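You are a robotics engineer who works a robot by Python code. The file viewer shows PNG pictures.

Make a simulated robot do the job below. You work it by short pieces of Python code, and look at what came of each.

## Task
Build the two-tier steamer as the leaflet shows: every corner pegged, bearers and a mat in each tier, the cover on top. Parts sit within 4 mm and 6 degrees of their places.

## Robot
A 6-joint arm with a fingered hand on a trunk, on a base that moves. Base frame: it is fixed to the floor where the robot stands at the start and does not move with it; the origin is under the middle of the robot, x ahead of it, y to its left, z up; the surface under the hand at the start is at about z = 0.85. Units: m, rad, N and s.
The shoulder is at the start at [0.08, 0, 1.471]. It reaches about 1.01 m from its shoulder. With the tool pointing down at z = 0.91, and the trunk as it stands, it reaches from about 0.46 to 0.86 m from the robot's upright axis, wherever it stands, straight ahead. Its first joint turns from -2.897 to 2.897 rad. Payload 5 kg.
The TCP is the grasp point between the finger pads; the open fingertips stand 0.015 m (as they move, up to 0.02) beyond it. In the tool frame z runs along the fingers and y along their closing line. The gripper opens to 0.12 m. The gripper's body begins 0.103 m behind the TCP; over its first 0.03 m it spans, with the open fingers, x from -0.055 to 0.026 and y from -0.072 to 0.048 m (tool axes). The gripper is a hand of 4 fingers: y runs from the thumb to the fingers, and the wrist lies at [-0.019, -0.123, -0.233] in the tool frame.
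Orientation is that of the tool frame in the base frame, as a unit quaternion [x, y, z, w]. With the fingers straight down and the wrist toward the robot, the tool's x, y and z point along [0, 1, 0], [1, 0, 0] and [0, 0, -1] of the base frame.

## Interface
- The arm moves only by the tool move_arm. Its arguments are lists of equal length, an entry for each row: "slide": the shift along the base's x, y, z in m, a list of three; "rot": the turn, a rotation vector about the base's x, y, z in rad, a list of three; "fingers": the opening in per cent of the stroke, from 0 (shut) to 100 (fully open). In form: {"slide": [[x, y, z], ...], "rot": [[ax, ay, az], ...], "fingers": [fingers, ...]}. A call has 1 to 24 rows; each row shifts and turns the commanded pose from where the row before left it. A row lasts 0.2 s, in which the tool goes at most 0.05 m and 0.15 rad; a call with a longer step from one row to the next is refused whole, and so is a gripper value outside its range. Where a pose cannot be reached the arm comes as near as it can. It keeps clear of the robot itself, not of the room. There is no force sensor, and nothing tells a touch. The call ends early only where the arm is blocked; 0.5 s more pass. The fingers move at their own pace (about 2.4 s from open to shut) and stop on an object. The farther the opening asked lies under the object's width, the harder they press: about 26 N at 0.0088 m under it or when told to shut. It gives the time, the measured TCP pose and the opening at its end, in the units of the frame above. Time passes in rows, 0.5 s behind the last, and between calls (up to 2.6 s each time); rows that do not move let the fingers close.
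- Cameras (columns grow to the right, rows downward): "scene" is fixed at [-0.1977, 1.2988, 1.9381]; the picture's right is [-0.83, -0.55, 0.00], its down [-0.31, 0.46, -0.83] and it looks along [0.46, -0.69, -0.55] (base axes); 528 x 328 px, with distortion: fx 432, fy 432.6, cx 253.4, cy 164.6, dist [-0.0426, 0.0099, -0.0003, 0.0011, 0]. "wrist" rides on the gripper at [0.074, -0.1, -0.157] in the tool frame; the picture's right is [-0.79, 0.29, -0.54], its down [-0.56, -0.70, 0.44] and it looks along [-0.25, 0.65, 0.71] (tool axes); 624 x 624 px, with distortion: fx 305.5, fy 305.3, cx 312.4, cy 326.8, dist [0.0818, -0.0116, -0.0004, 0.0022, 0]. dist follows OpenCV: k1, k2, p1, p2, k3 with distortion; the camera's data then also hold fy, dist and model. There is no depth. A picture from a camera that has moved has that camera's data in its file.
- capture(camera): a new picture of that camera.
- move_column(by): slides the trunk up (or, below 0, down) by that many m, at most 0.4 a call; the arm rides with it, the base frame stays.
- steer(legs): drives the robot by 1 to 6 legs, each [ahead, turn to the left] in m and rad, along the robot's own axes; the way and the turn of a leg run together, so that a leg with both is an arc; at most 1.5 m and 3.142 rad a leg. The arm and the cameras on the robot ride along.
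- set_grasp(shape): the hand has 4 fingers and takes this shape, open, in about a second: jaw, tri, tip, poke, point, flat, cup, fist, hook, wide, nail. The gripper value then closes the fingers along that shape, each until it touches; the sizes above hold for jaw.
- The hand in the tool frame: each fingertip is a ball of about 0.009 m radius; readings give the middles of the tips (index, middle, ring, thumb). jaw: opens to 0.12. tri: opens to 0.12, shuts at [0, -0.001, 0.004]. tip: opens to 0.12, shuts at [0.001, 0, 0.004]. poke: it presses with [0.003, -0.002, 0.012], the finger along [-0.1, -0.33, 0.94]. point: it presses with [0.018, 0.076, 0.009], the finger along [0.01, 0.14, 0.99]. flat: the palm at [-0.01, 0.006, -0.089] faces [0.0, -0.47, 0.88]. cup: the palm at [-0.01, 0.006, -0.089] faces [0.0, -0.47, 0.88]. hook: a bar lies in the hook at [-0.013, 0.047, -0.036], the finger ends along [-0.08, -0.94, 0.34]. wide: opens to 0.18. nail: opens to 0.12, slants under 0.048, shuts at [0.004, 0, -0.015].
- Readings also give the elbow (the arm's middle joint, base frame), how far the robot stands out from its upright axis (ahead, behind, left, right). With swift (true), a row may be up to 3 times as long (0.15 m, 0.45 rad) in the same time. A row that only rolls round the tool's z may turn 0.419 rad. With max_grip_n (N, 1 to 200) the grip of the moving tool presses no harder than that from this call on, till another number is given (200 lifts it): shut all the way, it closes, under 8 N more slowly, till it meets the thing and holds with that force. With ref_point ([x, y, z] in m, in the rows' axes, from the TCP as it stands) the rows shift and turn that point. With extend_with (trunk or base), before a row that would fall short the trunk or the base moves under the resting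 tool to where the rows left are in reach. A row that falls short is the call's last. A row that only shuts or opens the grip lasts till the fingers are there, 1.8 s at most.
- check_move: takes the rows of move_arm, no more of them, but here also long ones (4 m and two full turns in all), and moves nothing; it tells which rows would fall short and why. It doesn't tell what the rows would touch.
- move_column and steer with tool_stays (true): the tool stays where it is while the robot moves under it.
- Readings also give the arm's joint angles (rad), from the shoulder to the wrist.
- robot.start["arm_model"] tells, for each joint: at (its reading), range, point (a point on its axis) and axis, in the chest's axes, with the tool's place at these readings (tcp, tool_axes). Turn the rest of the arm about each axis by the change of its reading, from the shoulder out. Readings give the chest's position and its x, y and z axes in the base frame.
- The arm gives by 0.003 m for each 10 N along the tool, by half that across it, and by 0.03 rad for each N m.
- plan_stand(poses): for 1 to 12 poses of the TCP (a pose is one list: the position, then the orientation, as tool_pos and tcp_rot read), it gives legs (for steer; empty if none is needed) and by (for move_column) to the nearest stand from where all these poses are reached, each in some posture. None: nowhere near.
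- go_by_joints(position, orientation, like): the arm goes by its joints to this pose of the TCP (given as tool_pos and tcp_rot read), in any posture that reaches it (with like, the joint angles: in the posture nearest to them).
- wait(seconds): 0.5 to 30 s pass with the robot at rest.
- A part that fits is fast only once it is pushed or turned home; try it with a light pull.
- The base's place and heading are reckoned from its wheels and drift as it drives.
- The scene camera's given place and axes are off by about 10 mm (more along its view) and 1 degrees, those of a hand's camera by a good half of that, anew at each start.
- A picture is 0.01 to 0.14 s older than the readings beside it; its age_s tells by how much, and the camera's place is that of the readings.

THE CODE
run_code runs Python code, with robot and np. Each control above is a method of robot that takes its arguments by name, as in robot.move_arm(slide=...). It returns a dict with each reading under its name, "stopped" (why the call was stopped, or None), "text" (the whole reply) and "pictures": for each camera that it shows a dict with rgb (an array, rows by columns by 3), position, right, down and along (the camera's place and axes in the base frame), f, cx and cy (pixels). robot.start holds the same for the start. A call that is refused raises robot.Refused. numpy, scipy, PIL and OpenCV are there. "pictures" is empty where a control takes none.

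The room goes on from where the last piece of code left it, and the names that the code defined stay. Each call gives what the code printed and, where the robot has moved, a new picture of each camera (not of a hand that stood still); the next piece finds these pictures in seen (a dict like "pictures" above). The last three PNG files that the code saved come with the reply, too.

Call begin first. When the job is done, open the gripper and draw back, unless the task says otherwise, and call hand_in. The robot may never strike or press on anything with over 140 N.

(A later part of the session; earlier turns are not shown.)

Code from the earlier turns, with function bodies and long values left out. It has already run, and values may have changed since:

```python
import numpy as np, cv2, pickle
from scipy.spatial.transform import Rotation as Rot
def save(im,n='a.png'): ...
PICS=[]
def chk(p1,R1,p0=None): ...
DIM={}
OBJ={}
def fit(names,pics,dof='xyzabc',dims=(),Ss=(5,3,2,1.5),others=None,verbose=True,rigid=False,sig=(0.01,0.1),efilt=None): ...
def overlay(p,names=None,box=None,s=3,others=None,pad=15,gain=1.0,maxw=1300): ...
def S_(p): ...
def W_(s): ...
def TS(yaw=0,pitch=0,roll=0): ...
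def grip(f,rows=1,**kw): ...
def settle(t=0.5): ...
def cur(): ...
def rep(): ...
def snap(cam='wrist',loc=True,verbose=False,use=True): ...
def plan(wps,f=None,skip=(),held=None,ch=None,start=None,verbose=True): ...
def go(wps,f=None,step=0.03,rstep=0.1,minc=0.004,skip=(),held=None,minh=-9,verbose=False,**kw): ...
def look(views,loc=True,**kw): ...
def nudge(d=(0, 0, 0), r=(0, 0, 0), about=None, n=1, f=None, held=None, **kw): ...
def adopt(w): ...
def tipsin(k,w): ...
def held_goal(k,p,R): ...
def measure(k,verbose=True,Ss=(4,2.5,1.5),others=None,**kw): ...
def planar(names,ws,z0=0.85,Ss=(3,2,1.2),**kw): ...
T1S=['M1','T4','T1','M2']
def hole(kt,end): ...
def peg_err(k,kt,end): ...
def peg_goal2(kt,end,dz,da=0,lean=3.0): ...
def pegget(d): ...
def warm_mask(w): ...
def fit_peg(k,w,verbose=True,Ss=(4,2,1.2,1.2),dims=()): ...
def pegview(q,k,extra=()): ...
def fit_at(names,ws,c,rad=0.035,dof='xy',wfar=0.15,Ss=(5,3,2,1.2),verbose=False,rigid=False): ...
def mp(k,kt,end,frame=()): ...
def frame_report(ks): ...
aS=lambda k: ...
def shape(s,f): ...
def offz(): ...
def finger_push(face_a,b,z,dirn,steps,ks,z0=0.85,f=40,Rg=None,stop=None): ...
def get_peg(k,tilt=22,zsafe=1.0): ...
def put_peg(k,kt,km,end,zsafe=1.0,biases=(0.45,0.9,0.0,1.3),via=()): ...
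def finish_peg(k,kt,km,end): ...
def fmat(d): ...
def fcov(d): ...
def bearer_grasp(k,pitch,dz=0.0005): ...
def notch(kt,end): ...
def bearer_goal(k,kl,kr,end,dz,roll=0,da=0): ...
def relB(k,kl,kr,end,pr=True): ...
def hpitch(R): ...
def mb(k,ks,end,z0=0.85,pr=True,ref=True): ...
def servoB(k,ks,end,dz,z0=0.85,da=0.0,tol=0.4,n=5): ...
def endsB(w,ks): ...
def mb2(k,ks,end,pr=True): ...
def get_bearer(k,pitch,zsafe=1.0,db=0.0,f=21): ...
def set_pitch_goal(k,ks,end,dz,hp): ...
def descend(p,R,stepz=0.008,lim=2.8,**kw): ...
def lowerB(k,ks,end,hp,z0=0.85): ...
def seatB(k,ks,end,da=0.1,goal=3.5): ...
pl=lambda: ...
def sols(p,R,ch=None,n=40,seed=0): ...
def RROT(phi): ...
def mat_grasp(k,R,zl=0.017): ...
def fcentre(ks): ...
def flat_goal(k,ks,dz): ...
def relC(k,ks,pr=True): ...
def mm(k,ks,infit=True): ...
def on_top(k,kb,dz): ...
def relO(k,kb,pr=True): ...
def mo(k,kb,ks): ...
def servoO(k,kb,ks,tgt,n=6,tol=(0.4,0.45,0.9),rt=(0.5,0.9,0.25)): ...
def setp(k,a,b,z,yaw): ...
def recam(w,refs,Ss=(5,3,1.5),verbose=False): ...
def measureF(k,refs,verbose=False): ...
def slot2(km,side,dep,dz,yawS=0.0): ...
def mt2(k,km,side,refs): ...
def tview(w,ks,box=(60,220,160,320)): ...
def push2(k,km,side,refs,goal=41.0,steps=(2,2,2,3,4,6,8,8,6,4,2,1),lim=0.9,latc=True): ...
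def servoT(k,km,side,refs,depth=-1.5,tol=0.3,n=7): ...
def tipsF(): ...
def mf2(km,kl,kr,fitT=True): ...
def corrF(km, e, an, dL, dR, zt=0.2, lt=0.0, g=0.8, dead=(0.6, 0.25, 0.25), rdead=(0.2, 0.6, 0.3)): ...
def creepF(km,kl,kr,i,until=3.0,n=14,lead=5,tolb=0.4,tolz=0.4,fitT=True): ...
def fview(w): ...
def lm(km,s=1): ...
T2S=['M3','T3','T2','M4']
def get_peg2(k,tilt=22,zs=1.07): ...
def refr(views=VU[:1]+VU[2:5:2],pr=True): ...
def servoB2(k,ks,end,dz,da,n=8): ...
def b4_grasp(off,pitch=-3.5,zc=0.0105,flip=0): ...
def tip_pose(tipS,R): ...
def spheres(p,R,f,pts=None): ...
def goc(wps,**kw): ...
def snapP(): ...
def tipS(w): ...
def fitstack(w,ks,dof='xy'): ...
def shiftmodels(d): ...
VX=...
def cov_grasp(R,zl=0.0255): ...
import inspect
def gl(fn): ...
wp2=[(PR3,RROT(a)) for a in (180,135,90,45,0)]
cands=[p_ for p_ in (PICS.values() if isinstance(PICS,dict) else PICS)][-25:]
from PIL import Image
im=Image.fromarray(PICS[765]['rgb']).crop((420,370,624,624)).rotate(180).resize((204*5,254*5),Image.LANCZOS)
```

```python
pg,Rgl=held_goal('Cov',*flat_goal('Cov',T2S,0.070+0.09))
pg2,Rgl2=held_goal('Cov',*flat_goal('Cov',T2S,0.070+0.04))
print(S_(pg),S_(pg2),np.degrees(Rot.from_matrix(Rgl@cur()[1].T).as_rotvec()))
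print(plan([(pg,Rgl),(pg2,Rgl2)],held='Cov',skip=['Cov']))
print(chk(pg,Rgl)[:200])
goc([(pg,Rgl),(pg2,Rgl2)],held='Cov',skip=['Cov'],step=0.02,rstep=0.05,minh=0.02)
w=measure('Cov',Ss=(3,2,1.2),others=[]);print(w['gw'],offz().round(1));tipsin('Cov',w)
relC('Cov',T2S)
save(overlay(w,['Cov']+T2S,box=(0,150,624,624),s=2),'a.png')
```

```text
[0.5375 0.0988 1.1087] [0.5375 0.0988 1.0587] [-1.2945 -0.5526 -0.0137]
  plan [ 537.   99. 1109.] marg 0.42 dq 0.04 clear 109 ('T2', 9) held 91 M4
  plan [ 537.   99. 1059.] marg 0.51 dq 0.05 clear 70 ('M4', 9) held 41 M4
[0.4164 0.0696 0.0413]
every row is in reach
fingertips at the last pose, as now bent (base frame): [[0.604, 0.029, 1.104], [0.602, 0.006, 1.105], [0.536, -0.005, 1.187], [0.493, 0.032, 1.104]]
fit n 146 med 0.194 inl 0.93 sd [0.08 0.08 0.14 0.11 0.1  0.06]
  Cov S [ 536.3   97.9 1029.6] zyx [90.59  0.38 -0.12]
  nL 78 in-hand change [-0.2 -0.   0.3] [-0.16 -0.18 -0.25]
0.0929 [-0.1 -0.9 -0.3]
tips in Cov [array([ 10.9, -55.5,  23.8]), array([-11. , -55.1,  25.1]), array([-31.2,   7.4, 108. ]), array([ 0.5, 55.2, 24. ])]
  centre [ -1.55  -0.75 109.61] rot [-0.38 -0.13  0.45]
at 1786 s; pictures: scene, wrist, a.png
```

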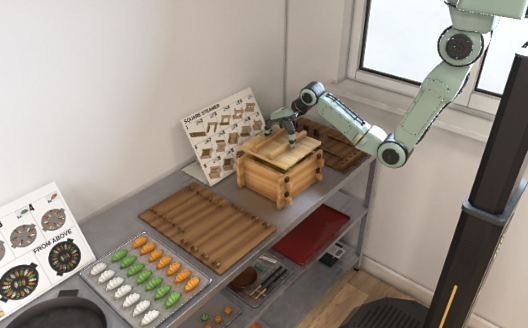

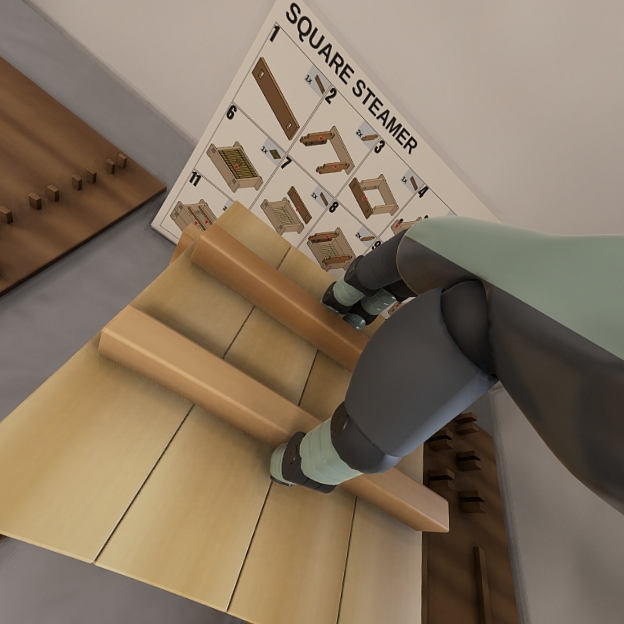

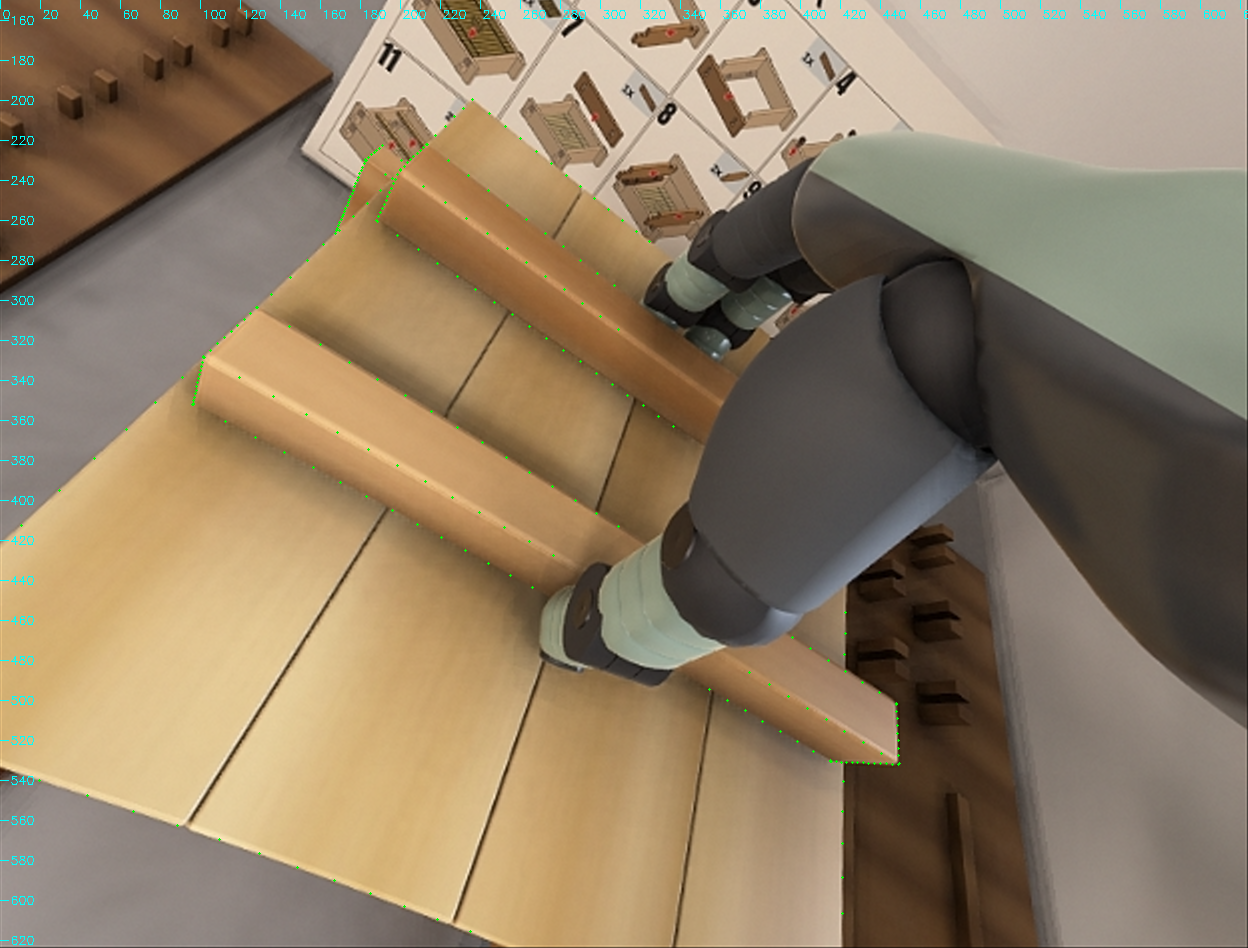

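```python
AIM=W_([0.0003,-0.0005,0])
def covgoal(cl):
    c_,R_=flat_goal('Cov',T2S,0.070+cl);return held_goal('Cov',c_+AIM,R_)
for cl in (0.02,0.007):
    pg,Rgl=covgoal(cl)
    go([(pg,Rgl)],held='Cov',skip=['Cov'],step=0.005,rstep=0.02)
    w=measure('Cov',Ss=(3,2,1.2),others=[]);print(w['gw'],offz().round(1));relC('Cov',T2S)
save(overlay(w,['Cov']+T2S,box=(0,150,624,624),s=2),'a.png')
```

```text
fit n 148 med 0.185 inl 0.91 sd [0.08 0.08 0.14 0.11 0.1  0.06]
  Cov S [ 539.2   98.  1010.6] zyx [90.14  0.06 -0.42]
  nL 83 in-hand change [-0.  0. -0.] [-0.02  0.01 -0.  ]
0.0929 [-0.2 -1.1 -0.4]
  centre [ 1.32 -0.65 90.65] rot [-0.06 -0.42  0.  ]
fit n 146 med 0.169 inl 0.94 sd [0.08 0.08 0.14 0.12 0.09 0.06]
  Cov S [537.7  98.9 997.1] zyx [90.13  0.01  0.41]
  nL 93 in-hand change [0. 0. 0.] [ 0.02  0.02 -0.01]
0.0929 [-0.3 -0.5 -0. ]
  centre [-0.11  0.31 77.08] rot [-0.01  0.41 -0.  ]
at 1789 s; pictures: scene, wrist, a.png
```

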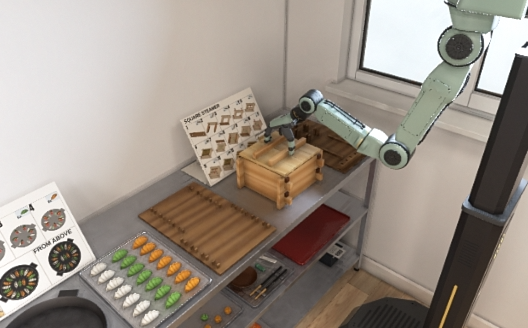

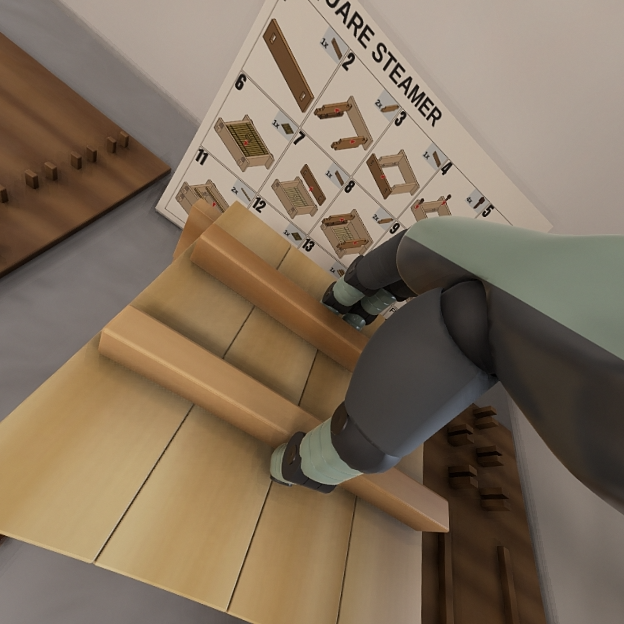

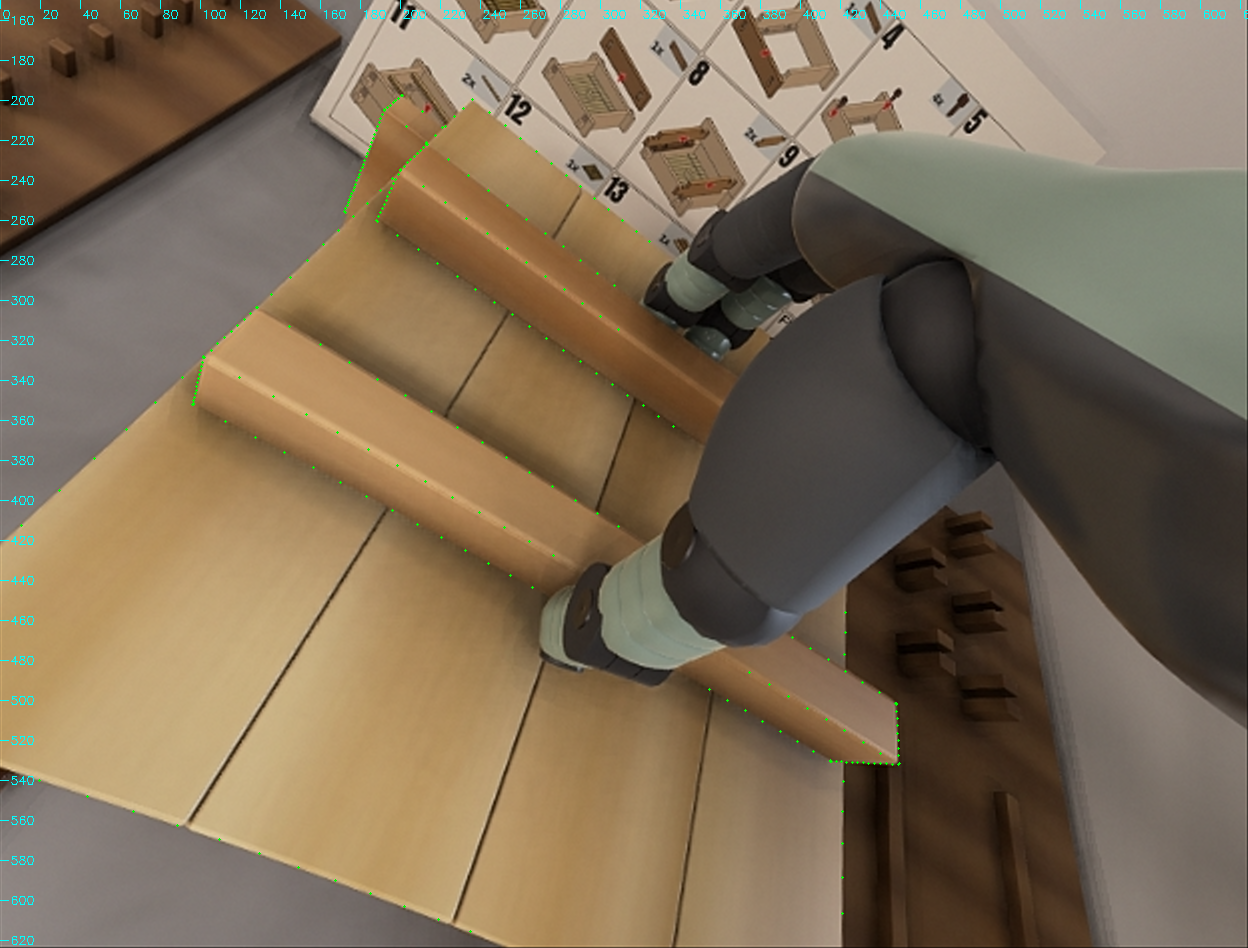

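```python
for d in ([0.2,-0.4,-4],[0,0,-2.2],[0,0,-1.5],[0,0,-1.0]):
    nudge(d,n=2,held='Cov')
    w=measure('Cov',Ss=(3,2,1.2),others=[]);print(w['gw'],offz().round(1));relC('Cov',T2S)
tipsin('Cov',w)
```

```text
fit n 146 med 0.157 inl 0.94 sd [0.08 0.08 0.14 0.12 0.1  0.06]
  Cov S [538.1  98.7 992.6] zyx [90.14 -0.    0.43]
  nL 93 in-hand change [ 0. -0.  0.] [0.02 0.01 0.  ]
0.0929 [ 0.3 -0.8  0.1]
  centre [ 0.2   0.05 72.61] rot [0.   0.43 0.  ]
fit n 143 med 0.181 inl 0.93 sd [0.09 0.09 0.14 0.12 0.1  0.06]
  Cov S [538.3  99.2 990.9] zyx [89.62  0.02  0.31]
  nL 92 in-hand change [ 0.4 -0.2 -0. ] [-0.1  -0.02  0.51]
0.0925 [ 0.  -0.9 -0.1]
  centre [ 0.43  0.58 70.89] rot [-0.02  0.31 -0.52]
fit n 144 med 0.172 inl 0.92 sd [0.09 0.08 0.15 0.12 0.1  0.06]
  Cov S [538.3  98.7 989.7] zyx [89.64 -0.24 -0.03]
  nL 92 in-hand change [ 0.2 -0.  -0.2] [-0.15  0.23 -0.08]
0.0925 [ 0.1 -1.1  0.7]
  centre [ 0.48  0.1  69.66] rot [ 0.24 -0.03 -0.49]
fit n 148 med 0.183 inl 0.92 sd [0.08 0.08 0.14 0.12 0.1  0.06]
  Cov S [538.1  98.8 989.7] zyx [89.66 -0.25 -0.01]
  nL 92 in-hand change [-0.2  0.1 -0.1] [ 0.04  0.01 -0.07]
0.0924 [ 0.  -0.3  0.3]
  centre [ 0.27  0.22 69.68] rot [ 0.25 -0.01 -0.47]
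tips in Cov [array([ 10.8, -55.6,  23.3]), array([-11. , -55.4,  24.6]), array([-31.2,   6.7, 107.8]), array([ 0.2, 55. , 24.1])]
at 1793 s; pictures: scene, wrist
```

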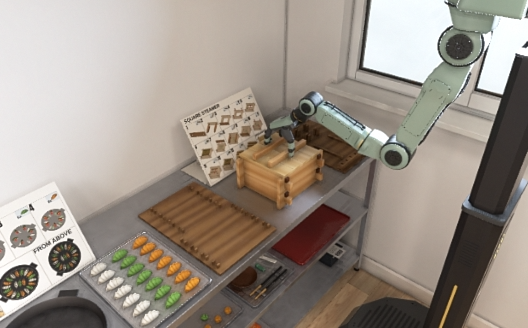

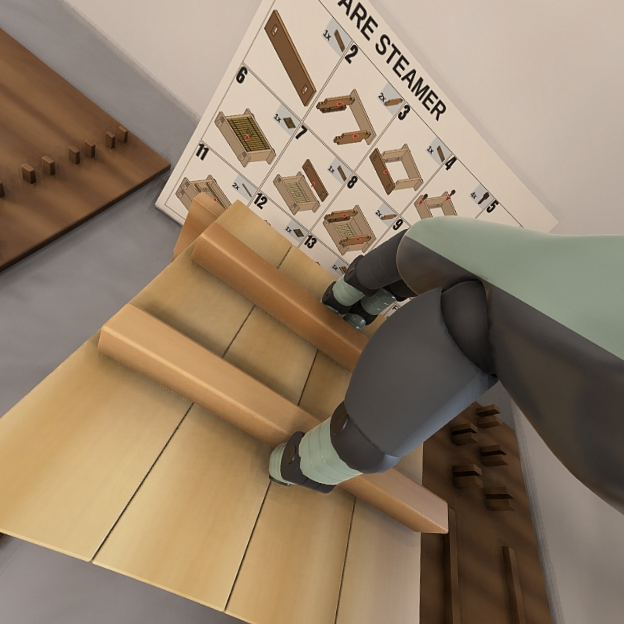

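```python
for f in (76,80,85,92):
    grip(f,2)
settle();w=snap();adopt(w);fit('Cov',[w],Ss=(3,2,1.2),others=[]);tipsin('Cov',w);relC('Cov',T2S)
nudge([0,0,25],n=4);nudge([0,0,45],n=3);settle()
w=snap();adopt(w);fit('Cov',[w],Ss=(3,2,1.2),others=[]);relC('Cov',T2S)
print(len(VX));
for v in VX: print((S_(v[0])*1e3).round(0),S_(v[1][:,2]).round(2))
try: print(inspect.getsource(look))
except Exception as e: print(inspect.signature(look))
```

```text
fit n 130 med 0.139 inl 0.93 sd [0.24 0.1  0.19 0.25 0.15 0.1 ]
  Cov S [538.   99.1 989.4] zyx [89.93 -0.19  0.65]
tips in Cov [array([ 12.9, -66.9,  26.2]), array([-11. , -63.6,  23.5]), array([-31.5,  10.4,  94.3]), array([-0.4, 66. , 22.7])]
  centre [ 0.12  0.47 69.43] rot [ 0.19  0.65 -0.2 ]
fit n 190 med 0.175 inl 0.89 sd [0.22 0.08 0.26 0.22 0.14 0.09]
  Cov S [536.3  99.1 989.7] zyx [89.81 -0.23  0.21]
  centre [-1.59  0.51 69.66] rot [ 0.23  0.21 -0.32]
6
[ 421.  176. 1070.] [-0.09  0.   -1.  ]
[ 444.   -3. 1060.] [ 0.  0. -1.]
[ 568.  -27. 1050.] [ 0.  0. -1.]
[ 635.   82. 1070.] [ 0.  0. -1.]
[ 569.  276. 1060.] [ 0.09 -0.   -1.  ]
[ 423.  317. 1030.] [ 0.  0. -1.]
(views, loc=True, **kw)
at 1800 s; pictures: scene, wrist
```

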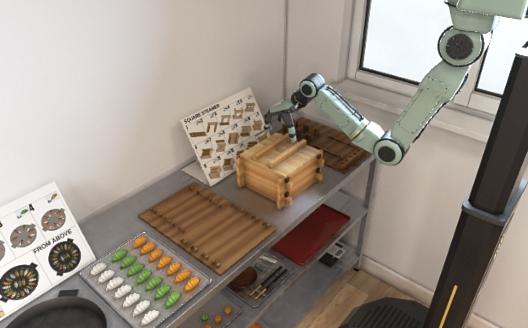

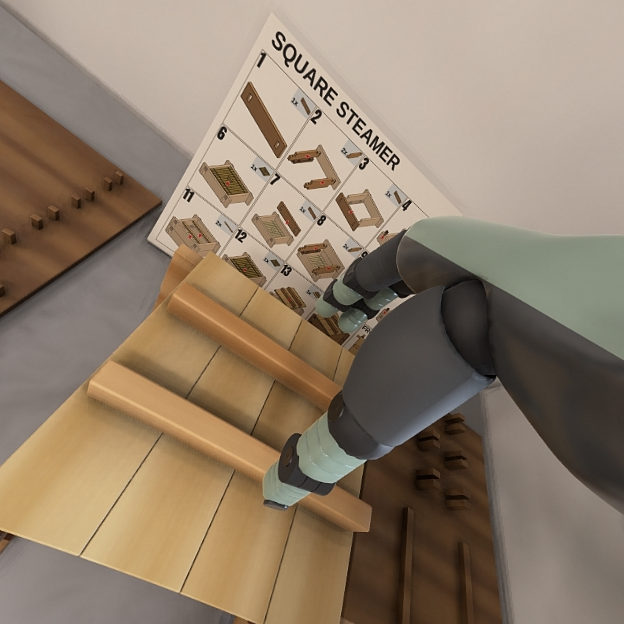

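```python
VX2=[(np.r_[v[0][:2],max(v[0][2]+0.03,1.09)],v[1]) for v in VX]
print(plan(VX2,f=92))
```

```text
plan [ 421.  176. 1100.] marg 0.20 dq 0.06 clear 48 ('Cov', 0)
  plan [ 444.   -3. 1090.] marg 0.23 dq 0.07 clear 50 ('Cov', 0)
  plan [ 568.  -27. 1090.] marg 0.44 dq 0.08 clear 49 ('Cov', 9)
  plan [ 635.   82. 1100.] marg 0.41 dq 0.06 clear 54 ('Cov', 9)
  plan [ 569.  276. 1090.] marg 0.40 dq 0.03 clear 53 ('Cov', 9)
  plan [ 423.  317. 1090.] marg 0.15 dq 0.04 clear 53 ('Cov', 6)
[0.1499 0.0484 9.    ]
at 1800 s; pictures: none, as the robot has not moved
```

```python
wsF=look(VX2)
fit('Cov',wsF,Ss=(3,2,1.2))
fit(T2S,wsF,dof='xyc',rigid=True,Ss=(3,2,1.2))
fit(T1S,wsF,dof='xyc',rigid=True,Ss=(3,2,1.2))
for nm,ks in (('lower',T1S),('upper',T2S)):
    c_,R_=fcentre(ks);print(nm,(S_(c_)*1e3).round(1))
relC('Cov',T2S);relC('Cov',T1S)
ims=[Image.fromarray(w_['rgb']) for w_ in wsF]
o_=Image.new('RGB',(624*3,624*2))
for i,m_ in enumerate(ims): o_.paste(m_,((i%3)*624,(i//3)*624))
o_.save('a.png')
```

```text
fit n 929 med 0.259 inl 0.86 sd [0.07 0.09 0.11 0.07 0.07 0.04]
  Cov S [535.7  99.1 989.5] zyx [89.82 -0.05 -0.3 ]
fit n 585 med 0.224 inl 0.86 sd [0.12 0.11 0.04]
  M3 S [642.9  99.2 920. ] zyx [90.06  0.    0.  ]
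  T3 S [537.2 203.4 920. ] zyx [-179.8    0.     0. ]
  T2 S [537.3  -6.  920. ] zyx [0.34 0.   0.  ]
  M4 S [432.6  97.8 920. ] zyx [90.03  0.    0.  ]
fit n 524 med 0.199 inl 0.93 sd [0.11 0.09 0.03]
  M1 S [643.6  97.7 850. ] zyx [90.2  0.   0. ]
  T4 S [537.9 202.1 850. ] zyx [-179.94    0.      0.  ]
  T1 S [538.5  -7.8 850. ] zyx [0.23 0.   0.  ]
  M2 S [432.8  96.8 850. ] zyx [90.09  0.    0.  ]
lower [538.2  97.2 850. ]
upper [537.7  98.7 920. ]
  centre [-2.02  0.38 69.5 ] rot [ 0.05 -0.3  -0.33]
  centre [ -2.52   1.92 139.5 ] rot [ 0.05 -0.3  -0.32]
at 1814 s; pictures: scene, wrist, a.png
```

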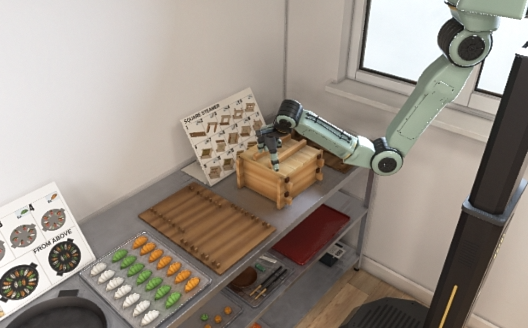

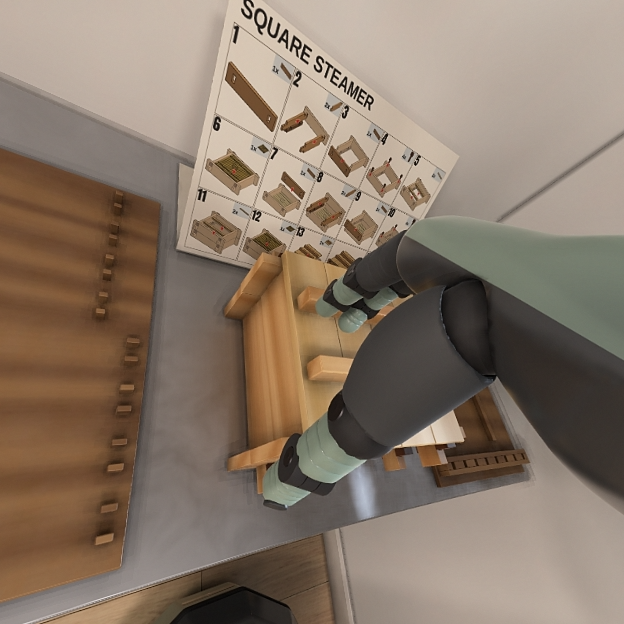

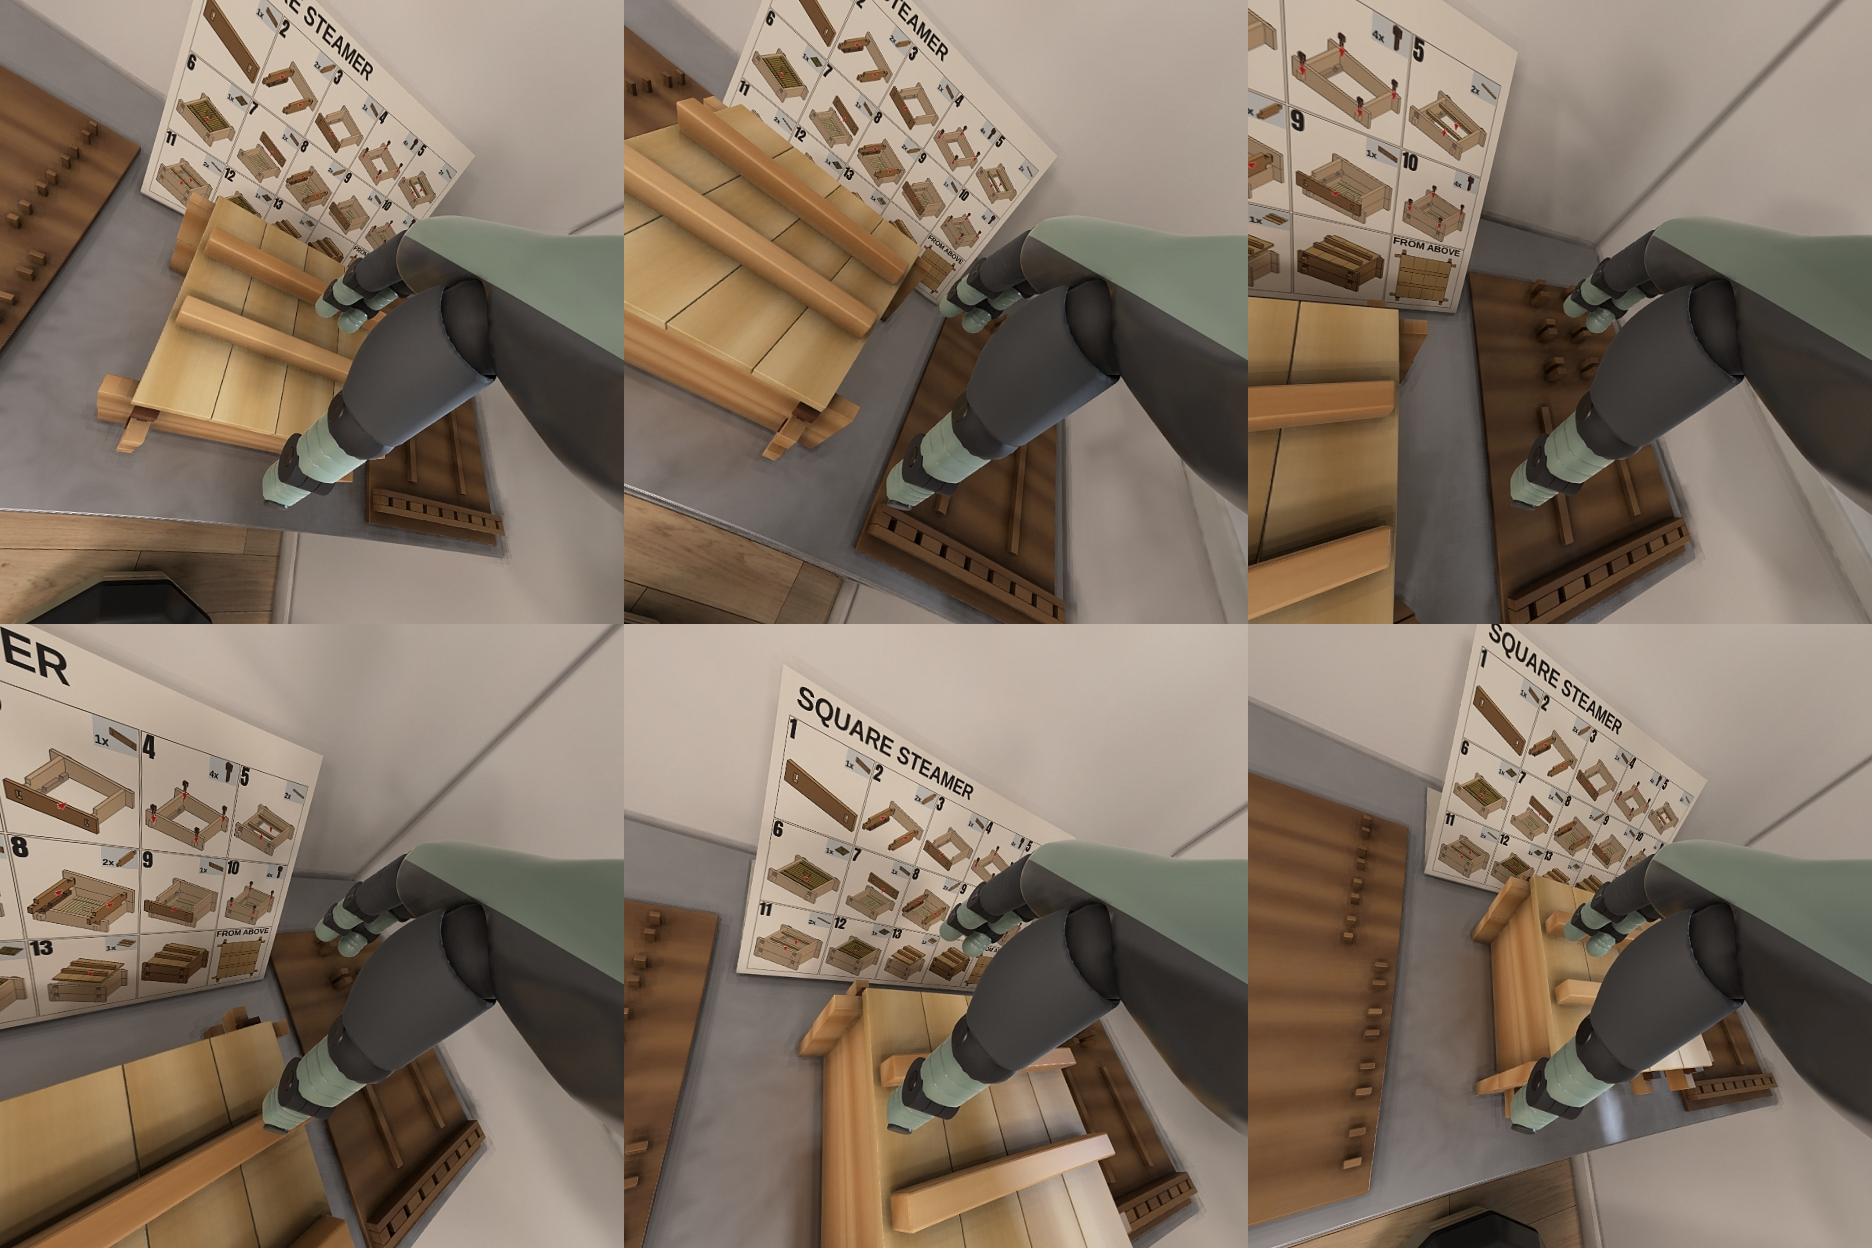

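```python
print({k:v for k,v in DIM.items() if 'c' in k.lower()} if isinstance(DIM,dict) else DIM)
print(OBJ['Cov'].keys(), OBJ['Cov'].get('kind'))
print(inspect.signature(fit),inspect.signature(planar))
sv=(OBJ['Cov']['p'].copy(),OBJ['Cov']['R'].copy())
for i,w_ in enumerate(wsF):
    OBJ['Cov']['p'],OBJ['Cov']['R']=sv[0].copy(),sv[1].copy()
    fit('Cov',[w_],dof='xyc',Ss=(3,2,1.2),verbose=False);print(i,(S_(OBJ['Cov']['p'])*1e3).round(1),w_['nL'],(S_(w_['position'])*1e3).round(0))
OBJ['Cov']['p'],OBJ['Cov']['R']=sv[0].copy(),sv[1].copy()
save(overlay(wsF[0],['Cov']+T2S,box=(80,180,400,500),s=4),'a.png')
save(overlay(wsF[1],['Cov']+T2S,box=(0,80,320,480),s=3),'b.png')
save(overlay(wsF[2],['Cov']+T2S,box=(0,270,220,624),s=3),'c.png')
```

```text
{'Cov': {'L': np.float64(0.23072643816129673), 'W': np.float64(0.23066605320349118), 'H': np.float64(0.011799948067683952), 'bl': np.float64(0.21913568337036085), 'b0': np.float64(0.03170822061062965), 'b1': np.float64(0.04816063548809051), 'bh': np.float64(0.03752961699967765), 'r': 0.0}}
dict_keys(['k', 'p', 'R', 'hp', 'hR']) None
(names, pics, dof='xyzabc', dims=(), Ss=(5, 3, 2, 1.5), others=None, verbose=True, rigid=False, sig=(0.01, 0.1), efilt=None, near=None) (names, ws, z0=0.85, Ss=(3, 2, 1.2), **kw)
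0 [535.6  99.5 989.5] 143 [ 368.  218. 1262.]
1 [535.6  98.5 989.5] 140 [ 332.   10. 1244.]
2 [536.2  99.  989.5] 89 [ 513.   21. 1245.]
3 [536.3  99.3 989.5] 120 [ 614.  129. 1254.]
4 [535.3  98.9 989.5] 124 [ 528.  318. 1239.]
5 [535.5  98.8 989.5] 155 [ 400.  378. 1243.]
at 1814 s; pictures: a.png, b.png, c.png
```

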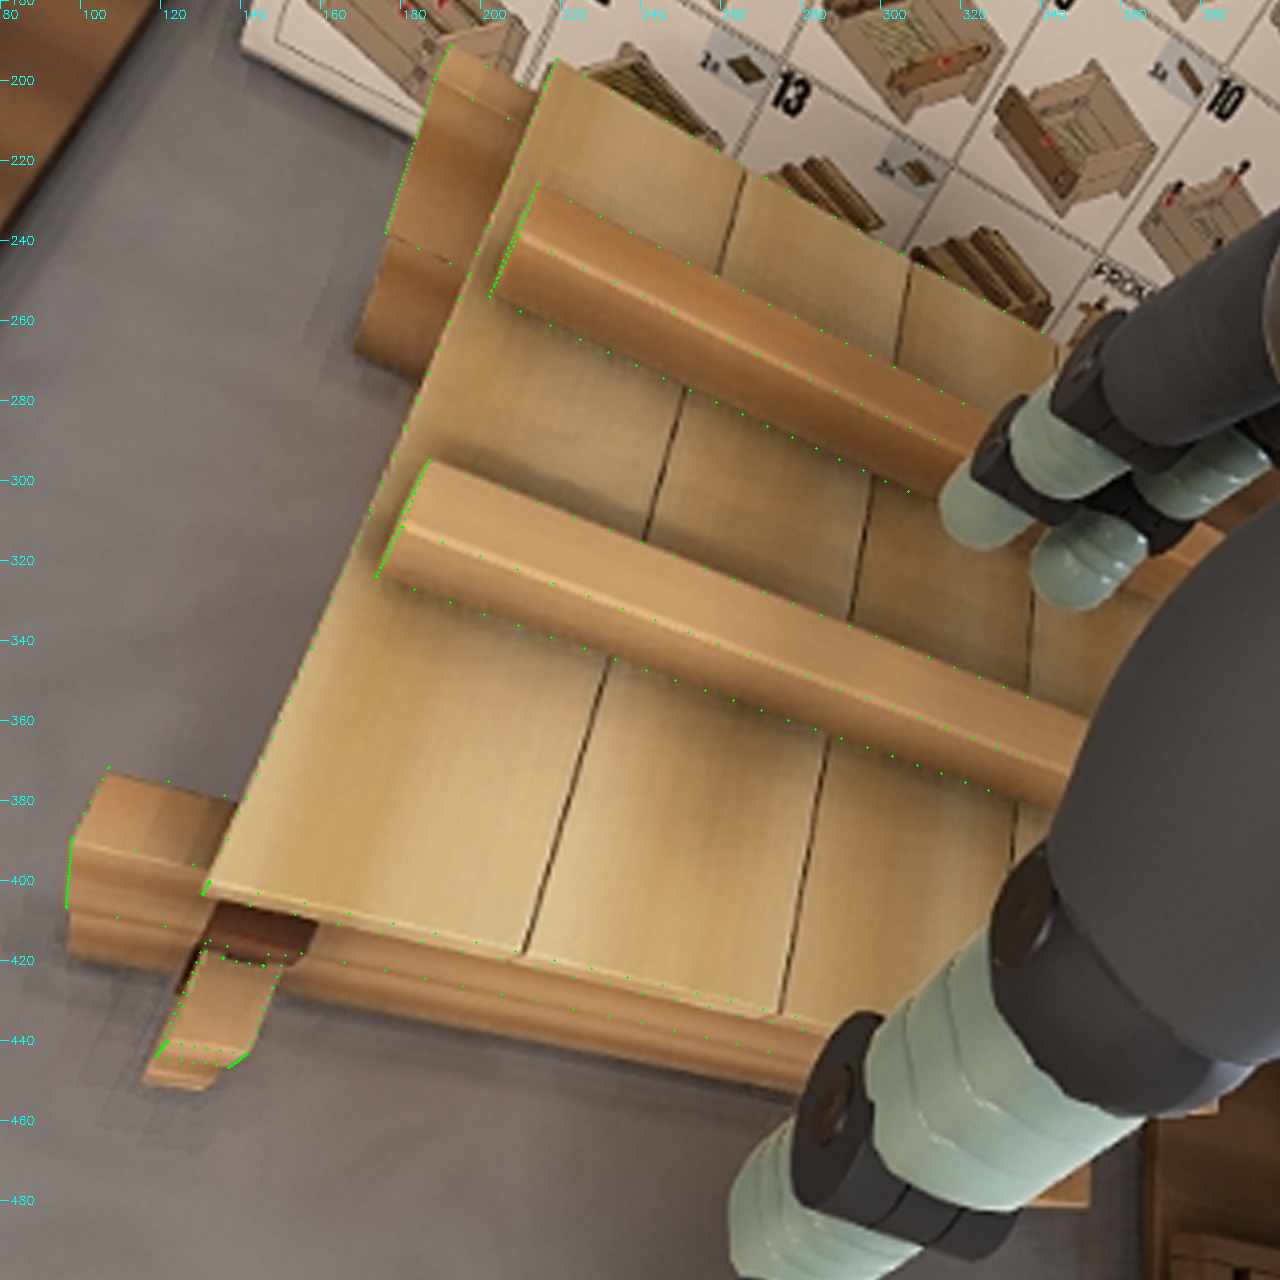

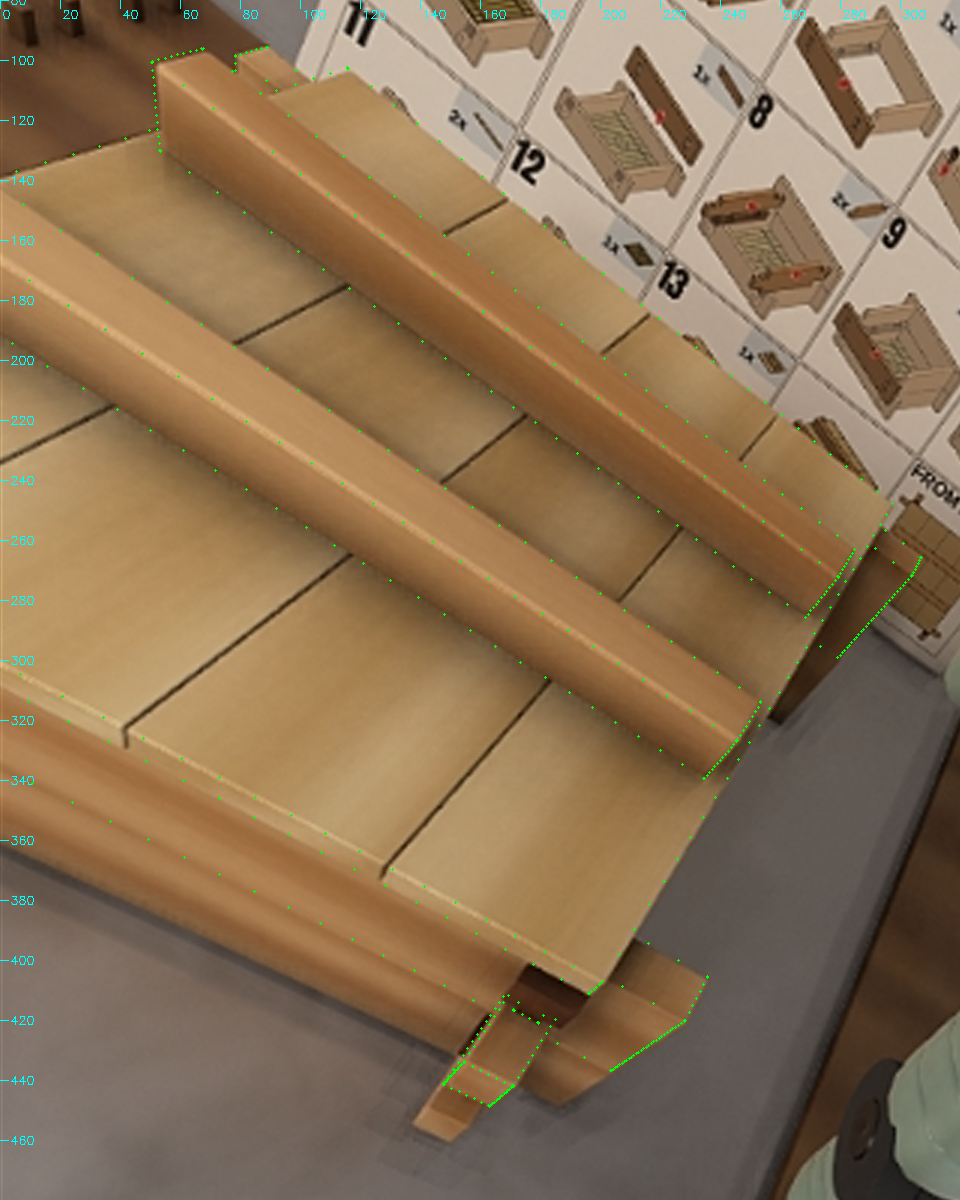

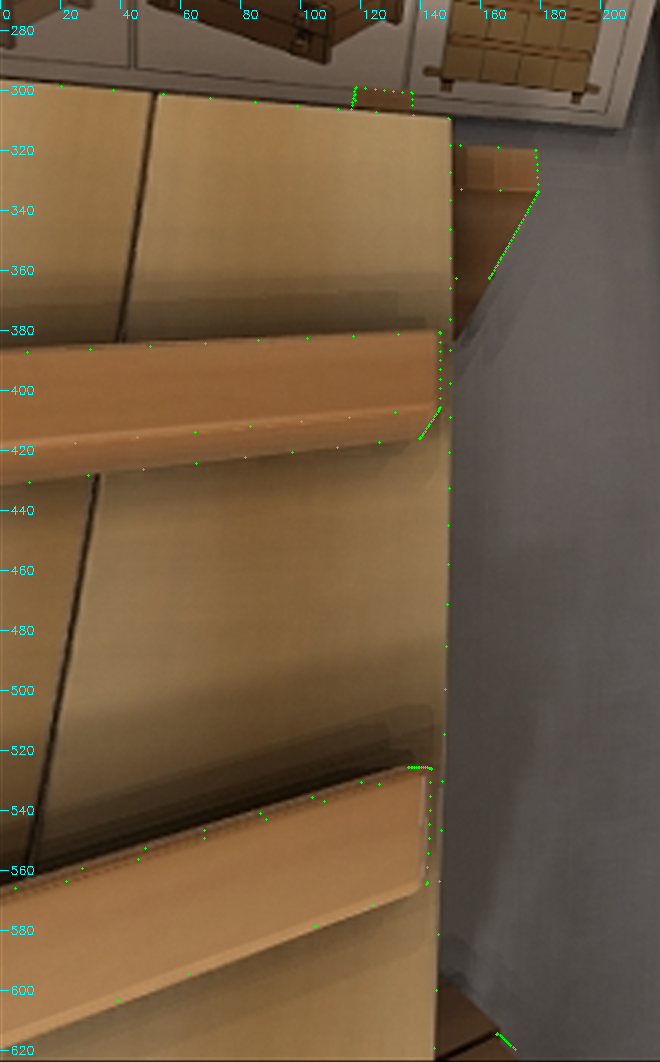

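```python
for i in range(-11,0): print(i,PICS[i]['id'],(S_(PICS[i]['tp'])*1e3).round(1),PICS[i]['gw'])
sv=(OBJ['Cov']['p'].copy(),OBJ['Cov']['R'].copy())
for i in (-10,-9,-8,-7):
    OBJ['Cov']['p'],OBJ['Cov']['R']=sv[0].copy(),sv[1].copy()
    fit('Cov',[PICS[i]],Ss=(8,5,3,2,1.2),others=[])
OBJ['Cov']['p'],OBJ['Cov']['R']=sv[0].copy(),sv[1].copy()
A_=PICS[-9]['rgb'][280:624,0:344];B_=PICS[-8]['rgb'][280:624,0:344]
Image.fromarray(np.clip(128+2*(A_.astype(int)-B_),0,255).astype(np.uint8)).resize((1032,1032)).save('a.png')
```

```text
-11 782 [ 538.4   98.1 1019.8] 0.0925
-10 783 [ 538.5   97.2 1019.2] 0.0925
-9 784 [ 538.1   98.3 1018.7] 0.0924
-8 785 [ 537.7   98.9 1017.2] 0.1079
-7 786 [ 536.8   99.4 1086.2] 0.1107
-6 787 [ 441.6  119.8 1100.1] 0.1107
-5 788 [ 442.   -61.8 1089.1] 0.1107
-4 789 [ 561.3 -100.5 1089.8] 0.1107
-3 790 [ 640.4    0.3 1099.2] 0.1107
-2 791 [ 600.1  200.5 1090.7] 0.1107
-1 792 [ 458.6  259.5 1088.3] 0.1107
fit n 87 med 0.127 inl 0.9 sd [0.49 0.09 0.36 0.31 0.3  0.1 ]
  Cov S [531.7 100.1 991.5] zyx [90.36 -1.04  2.58]
fit n 87 med 0.125 inl 0.92 sd [0.52 0.09 0.41 0.32 0.31 0.1 ]
  Cov S [531.7 100.3 991.3] zyx [90.35 -1.    2.47]
fit n 87 med 0.11 inl 0.99 sd [0.43 0.09 0.36 0.3  0.32 0.11]
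  Cov S [533.4 100.8 990.3] zyx [90.87 -0.78  4.07]
fit n 111 med 0.165 inl 0.87 sd [0.54 0.2  0.66 0.49 0.47 0.16]
  Cov S [532.4 102.1 988. ] zyx [89.96  0.33  3.88]
at 1814 s; pictures: a.png
```

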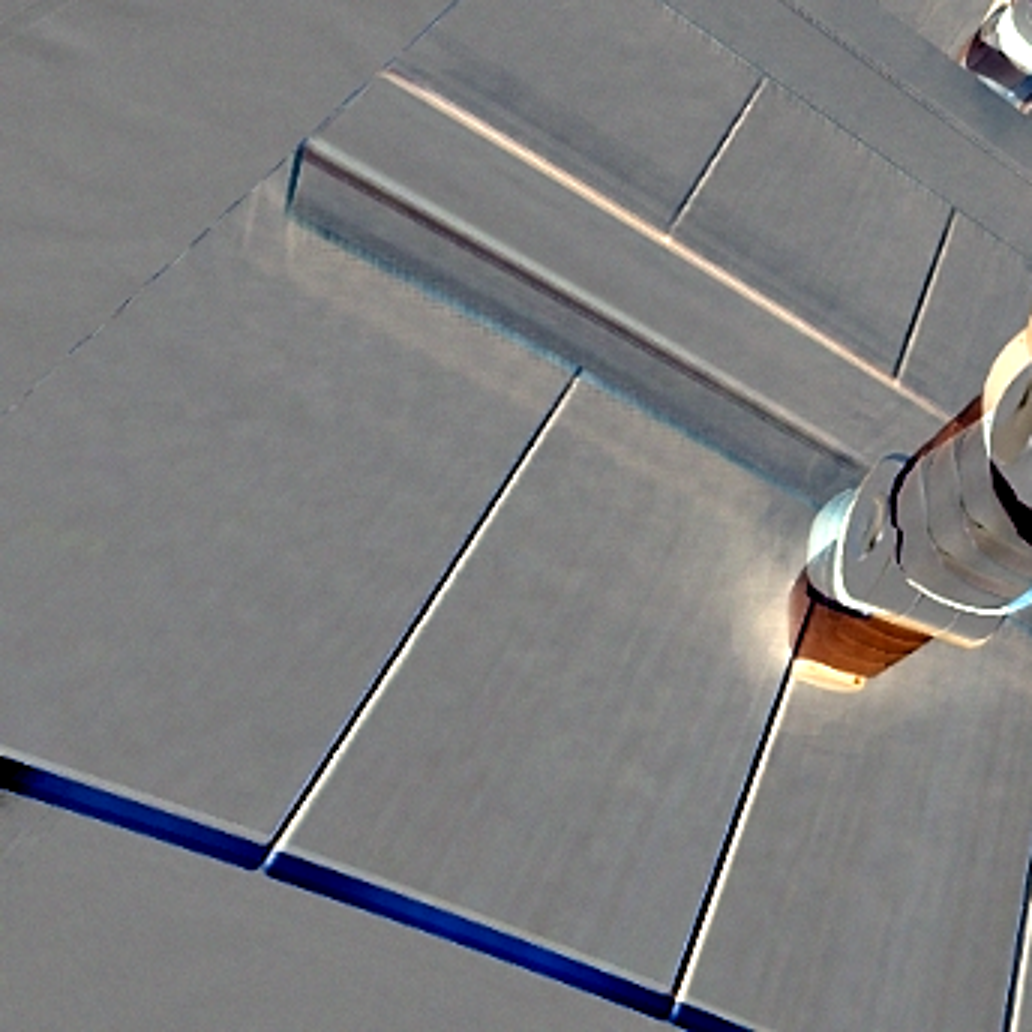

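```python
Rc_=TS(0) if False else RROT(0)
gpc,_=cov_grasp(Rc_,zl=0.027)
print(S_(gpc))
go([(gpc+np.array([0,0,0.075]),Rc_)],f=92,step=0.03)
settle();w=snap();adopt(w)
svC=(OBJ['Cov']['p'].copy(),OBJ['Cov']['R'].copy())
fit('Cov',[w],dof='xyc',Ss=(2.5,1.8,1.2));relC('Cov',T2S)
go([(gpc+np.array([0,0,0.02]),Rc_),(gpc,Rc_)],f=92,step=0.008,skip=['Cov']);settle();print(offz().round(1))
w=snap();adopt(w);fit('Cov',[w],dof='xyc',Ss=(2.5,1.8,1.2));relC('Cov',T2S);tipsin('Cov',w)
save(overlay(w,['Cov']+T2S,box=(0,150,624,624),s=2),'a.png')
```

```text
[0.5356 0.0991 1.0205]
fit n 211 med 0.26 inl 0.84 sd [0.13 0.15 0.1 ]
  Cov S [535.8  99.  989.5] zyx [89.74 -0.05 -0.3 ]
  centre [-1.9   0.31 69.5 ] rot [ 0.05 -0.3  -0.41]
[ 0.2 -0.7  0.8]
fit n 134 med 0.232 inl 0.81 sd [0.12 0.09 0.08]
  Cov S [536.   98.9 989.5] zyx [89.71 -0.05 -0.3 ]
  centre [-1.78  0.22 69.5 ] rot [ 0.05 -0.3  -0.45]
tips in Cov [array([ 12. , -63.4,  26.5]), array([-10.4, -63.7,  25.9]), array([-32.8,   8.8,  97.7]), array([ 0. , 66.6, 27.2])]
at 1819 s; pictures: scene, wrist, a.png
```

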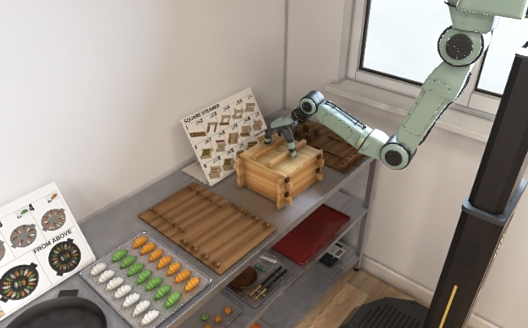

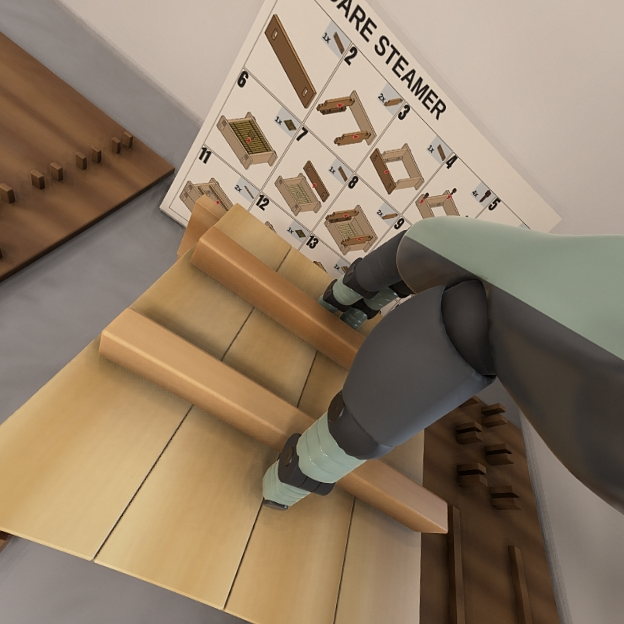

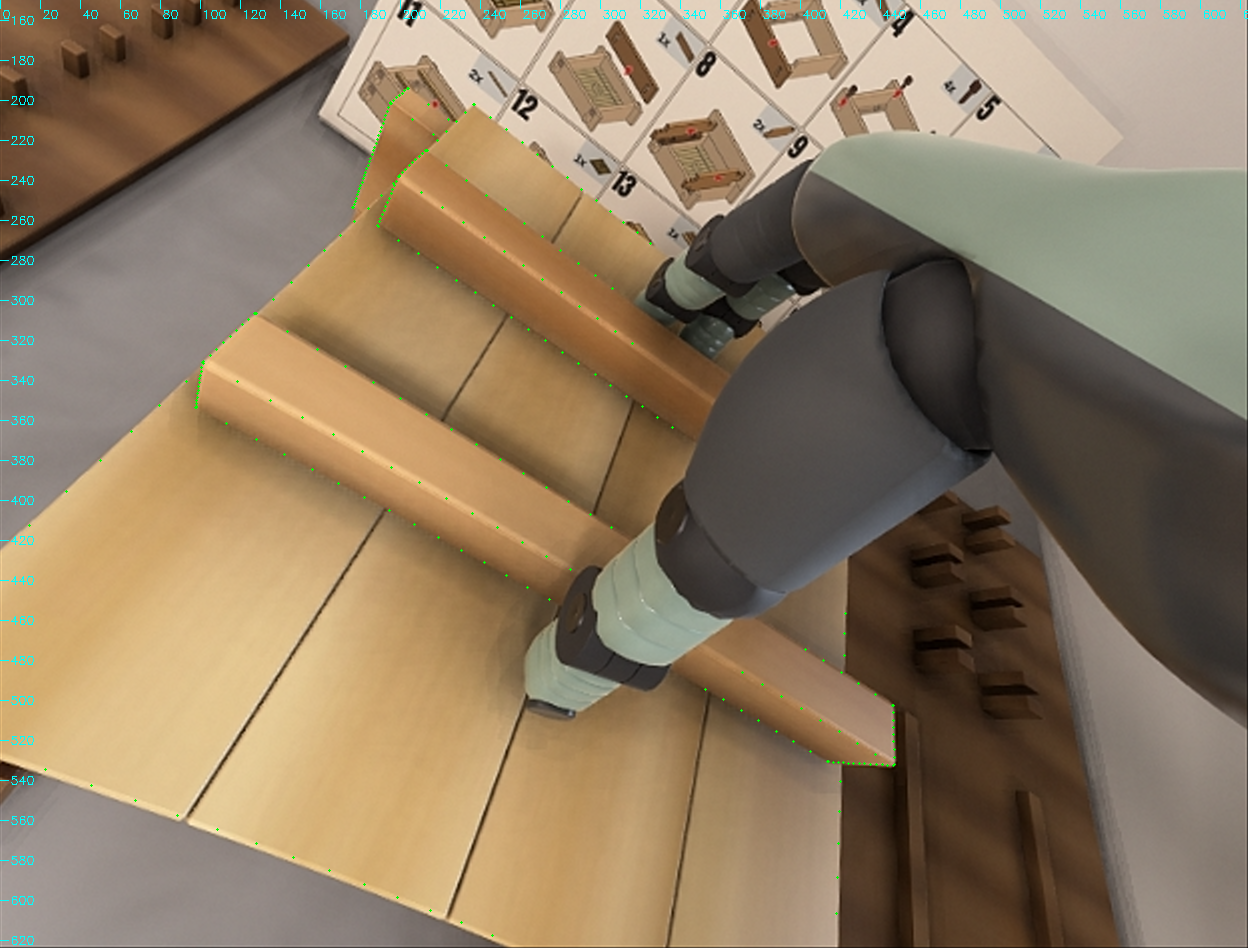

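```python
def cm():
    settle();w=snap();adopt(w);fit('Cov',[w],dof='xyc',Ss=(3,2,1.2),verbose=False)
    print('Cov',(S_(OBJ['Cov']['p'])*1e3).round(1),'gw',w['gw'],'off',offz().round(1),end='');relC('Cov',T2S);return w
nudge([1.5,0.8,0],n=1)
grip(84,2);w=cm()
grip(80,2);w=cm()
grip(76.5,2,max_grip_n=10);w=cm();tipsin('Cov',w)
```

```text
Cov [536.3  99.  989.5] gw 0.1022 off [ 0.7 -0.5  0.6]  centre [-1.45  0.27 69.5 ] rot [ 0.05 -0.3  -0.45]
Cov [536.1  98.9 989.5] gw 0.0953 off [ 0.7 -0.5  0.7]  centre [-1.65  0.25 69.5 ] rot [ 0.05 -0.3  -0.46]
Cov [535.7  98.9 989.5] gw 0.0936 off [ 0.6 -0.4  0.4]  centre [-2.01  0.15 69.5 ] rot [ 0.05 -0.3  -0.35]
tips in Cov [array([ 12.5, -57.1,  25.3]), array([ -9.9, -57. ,  25.7]), array([-32. ,   5.1, 107.6]), array([ 1.8, 56.2, 26.9])]
at 1824 s; pictures: scene, wrist
```

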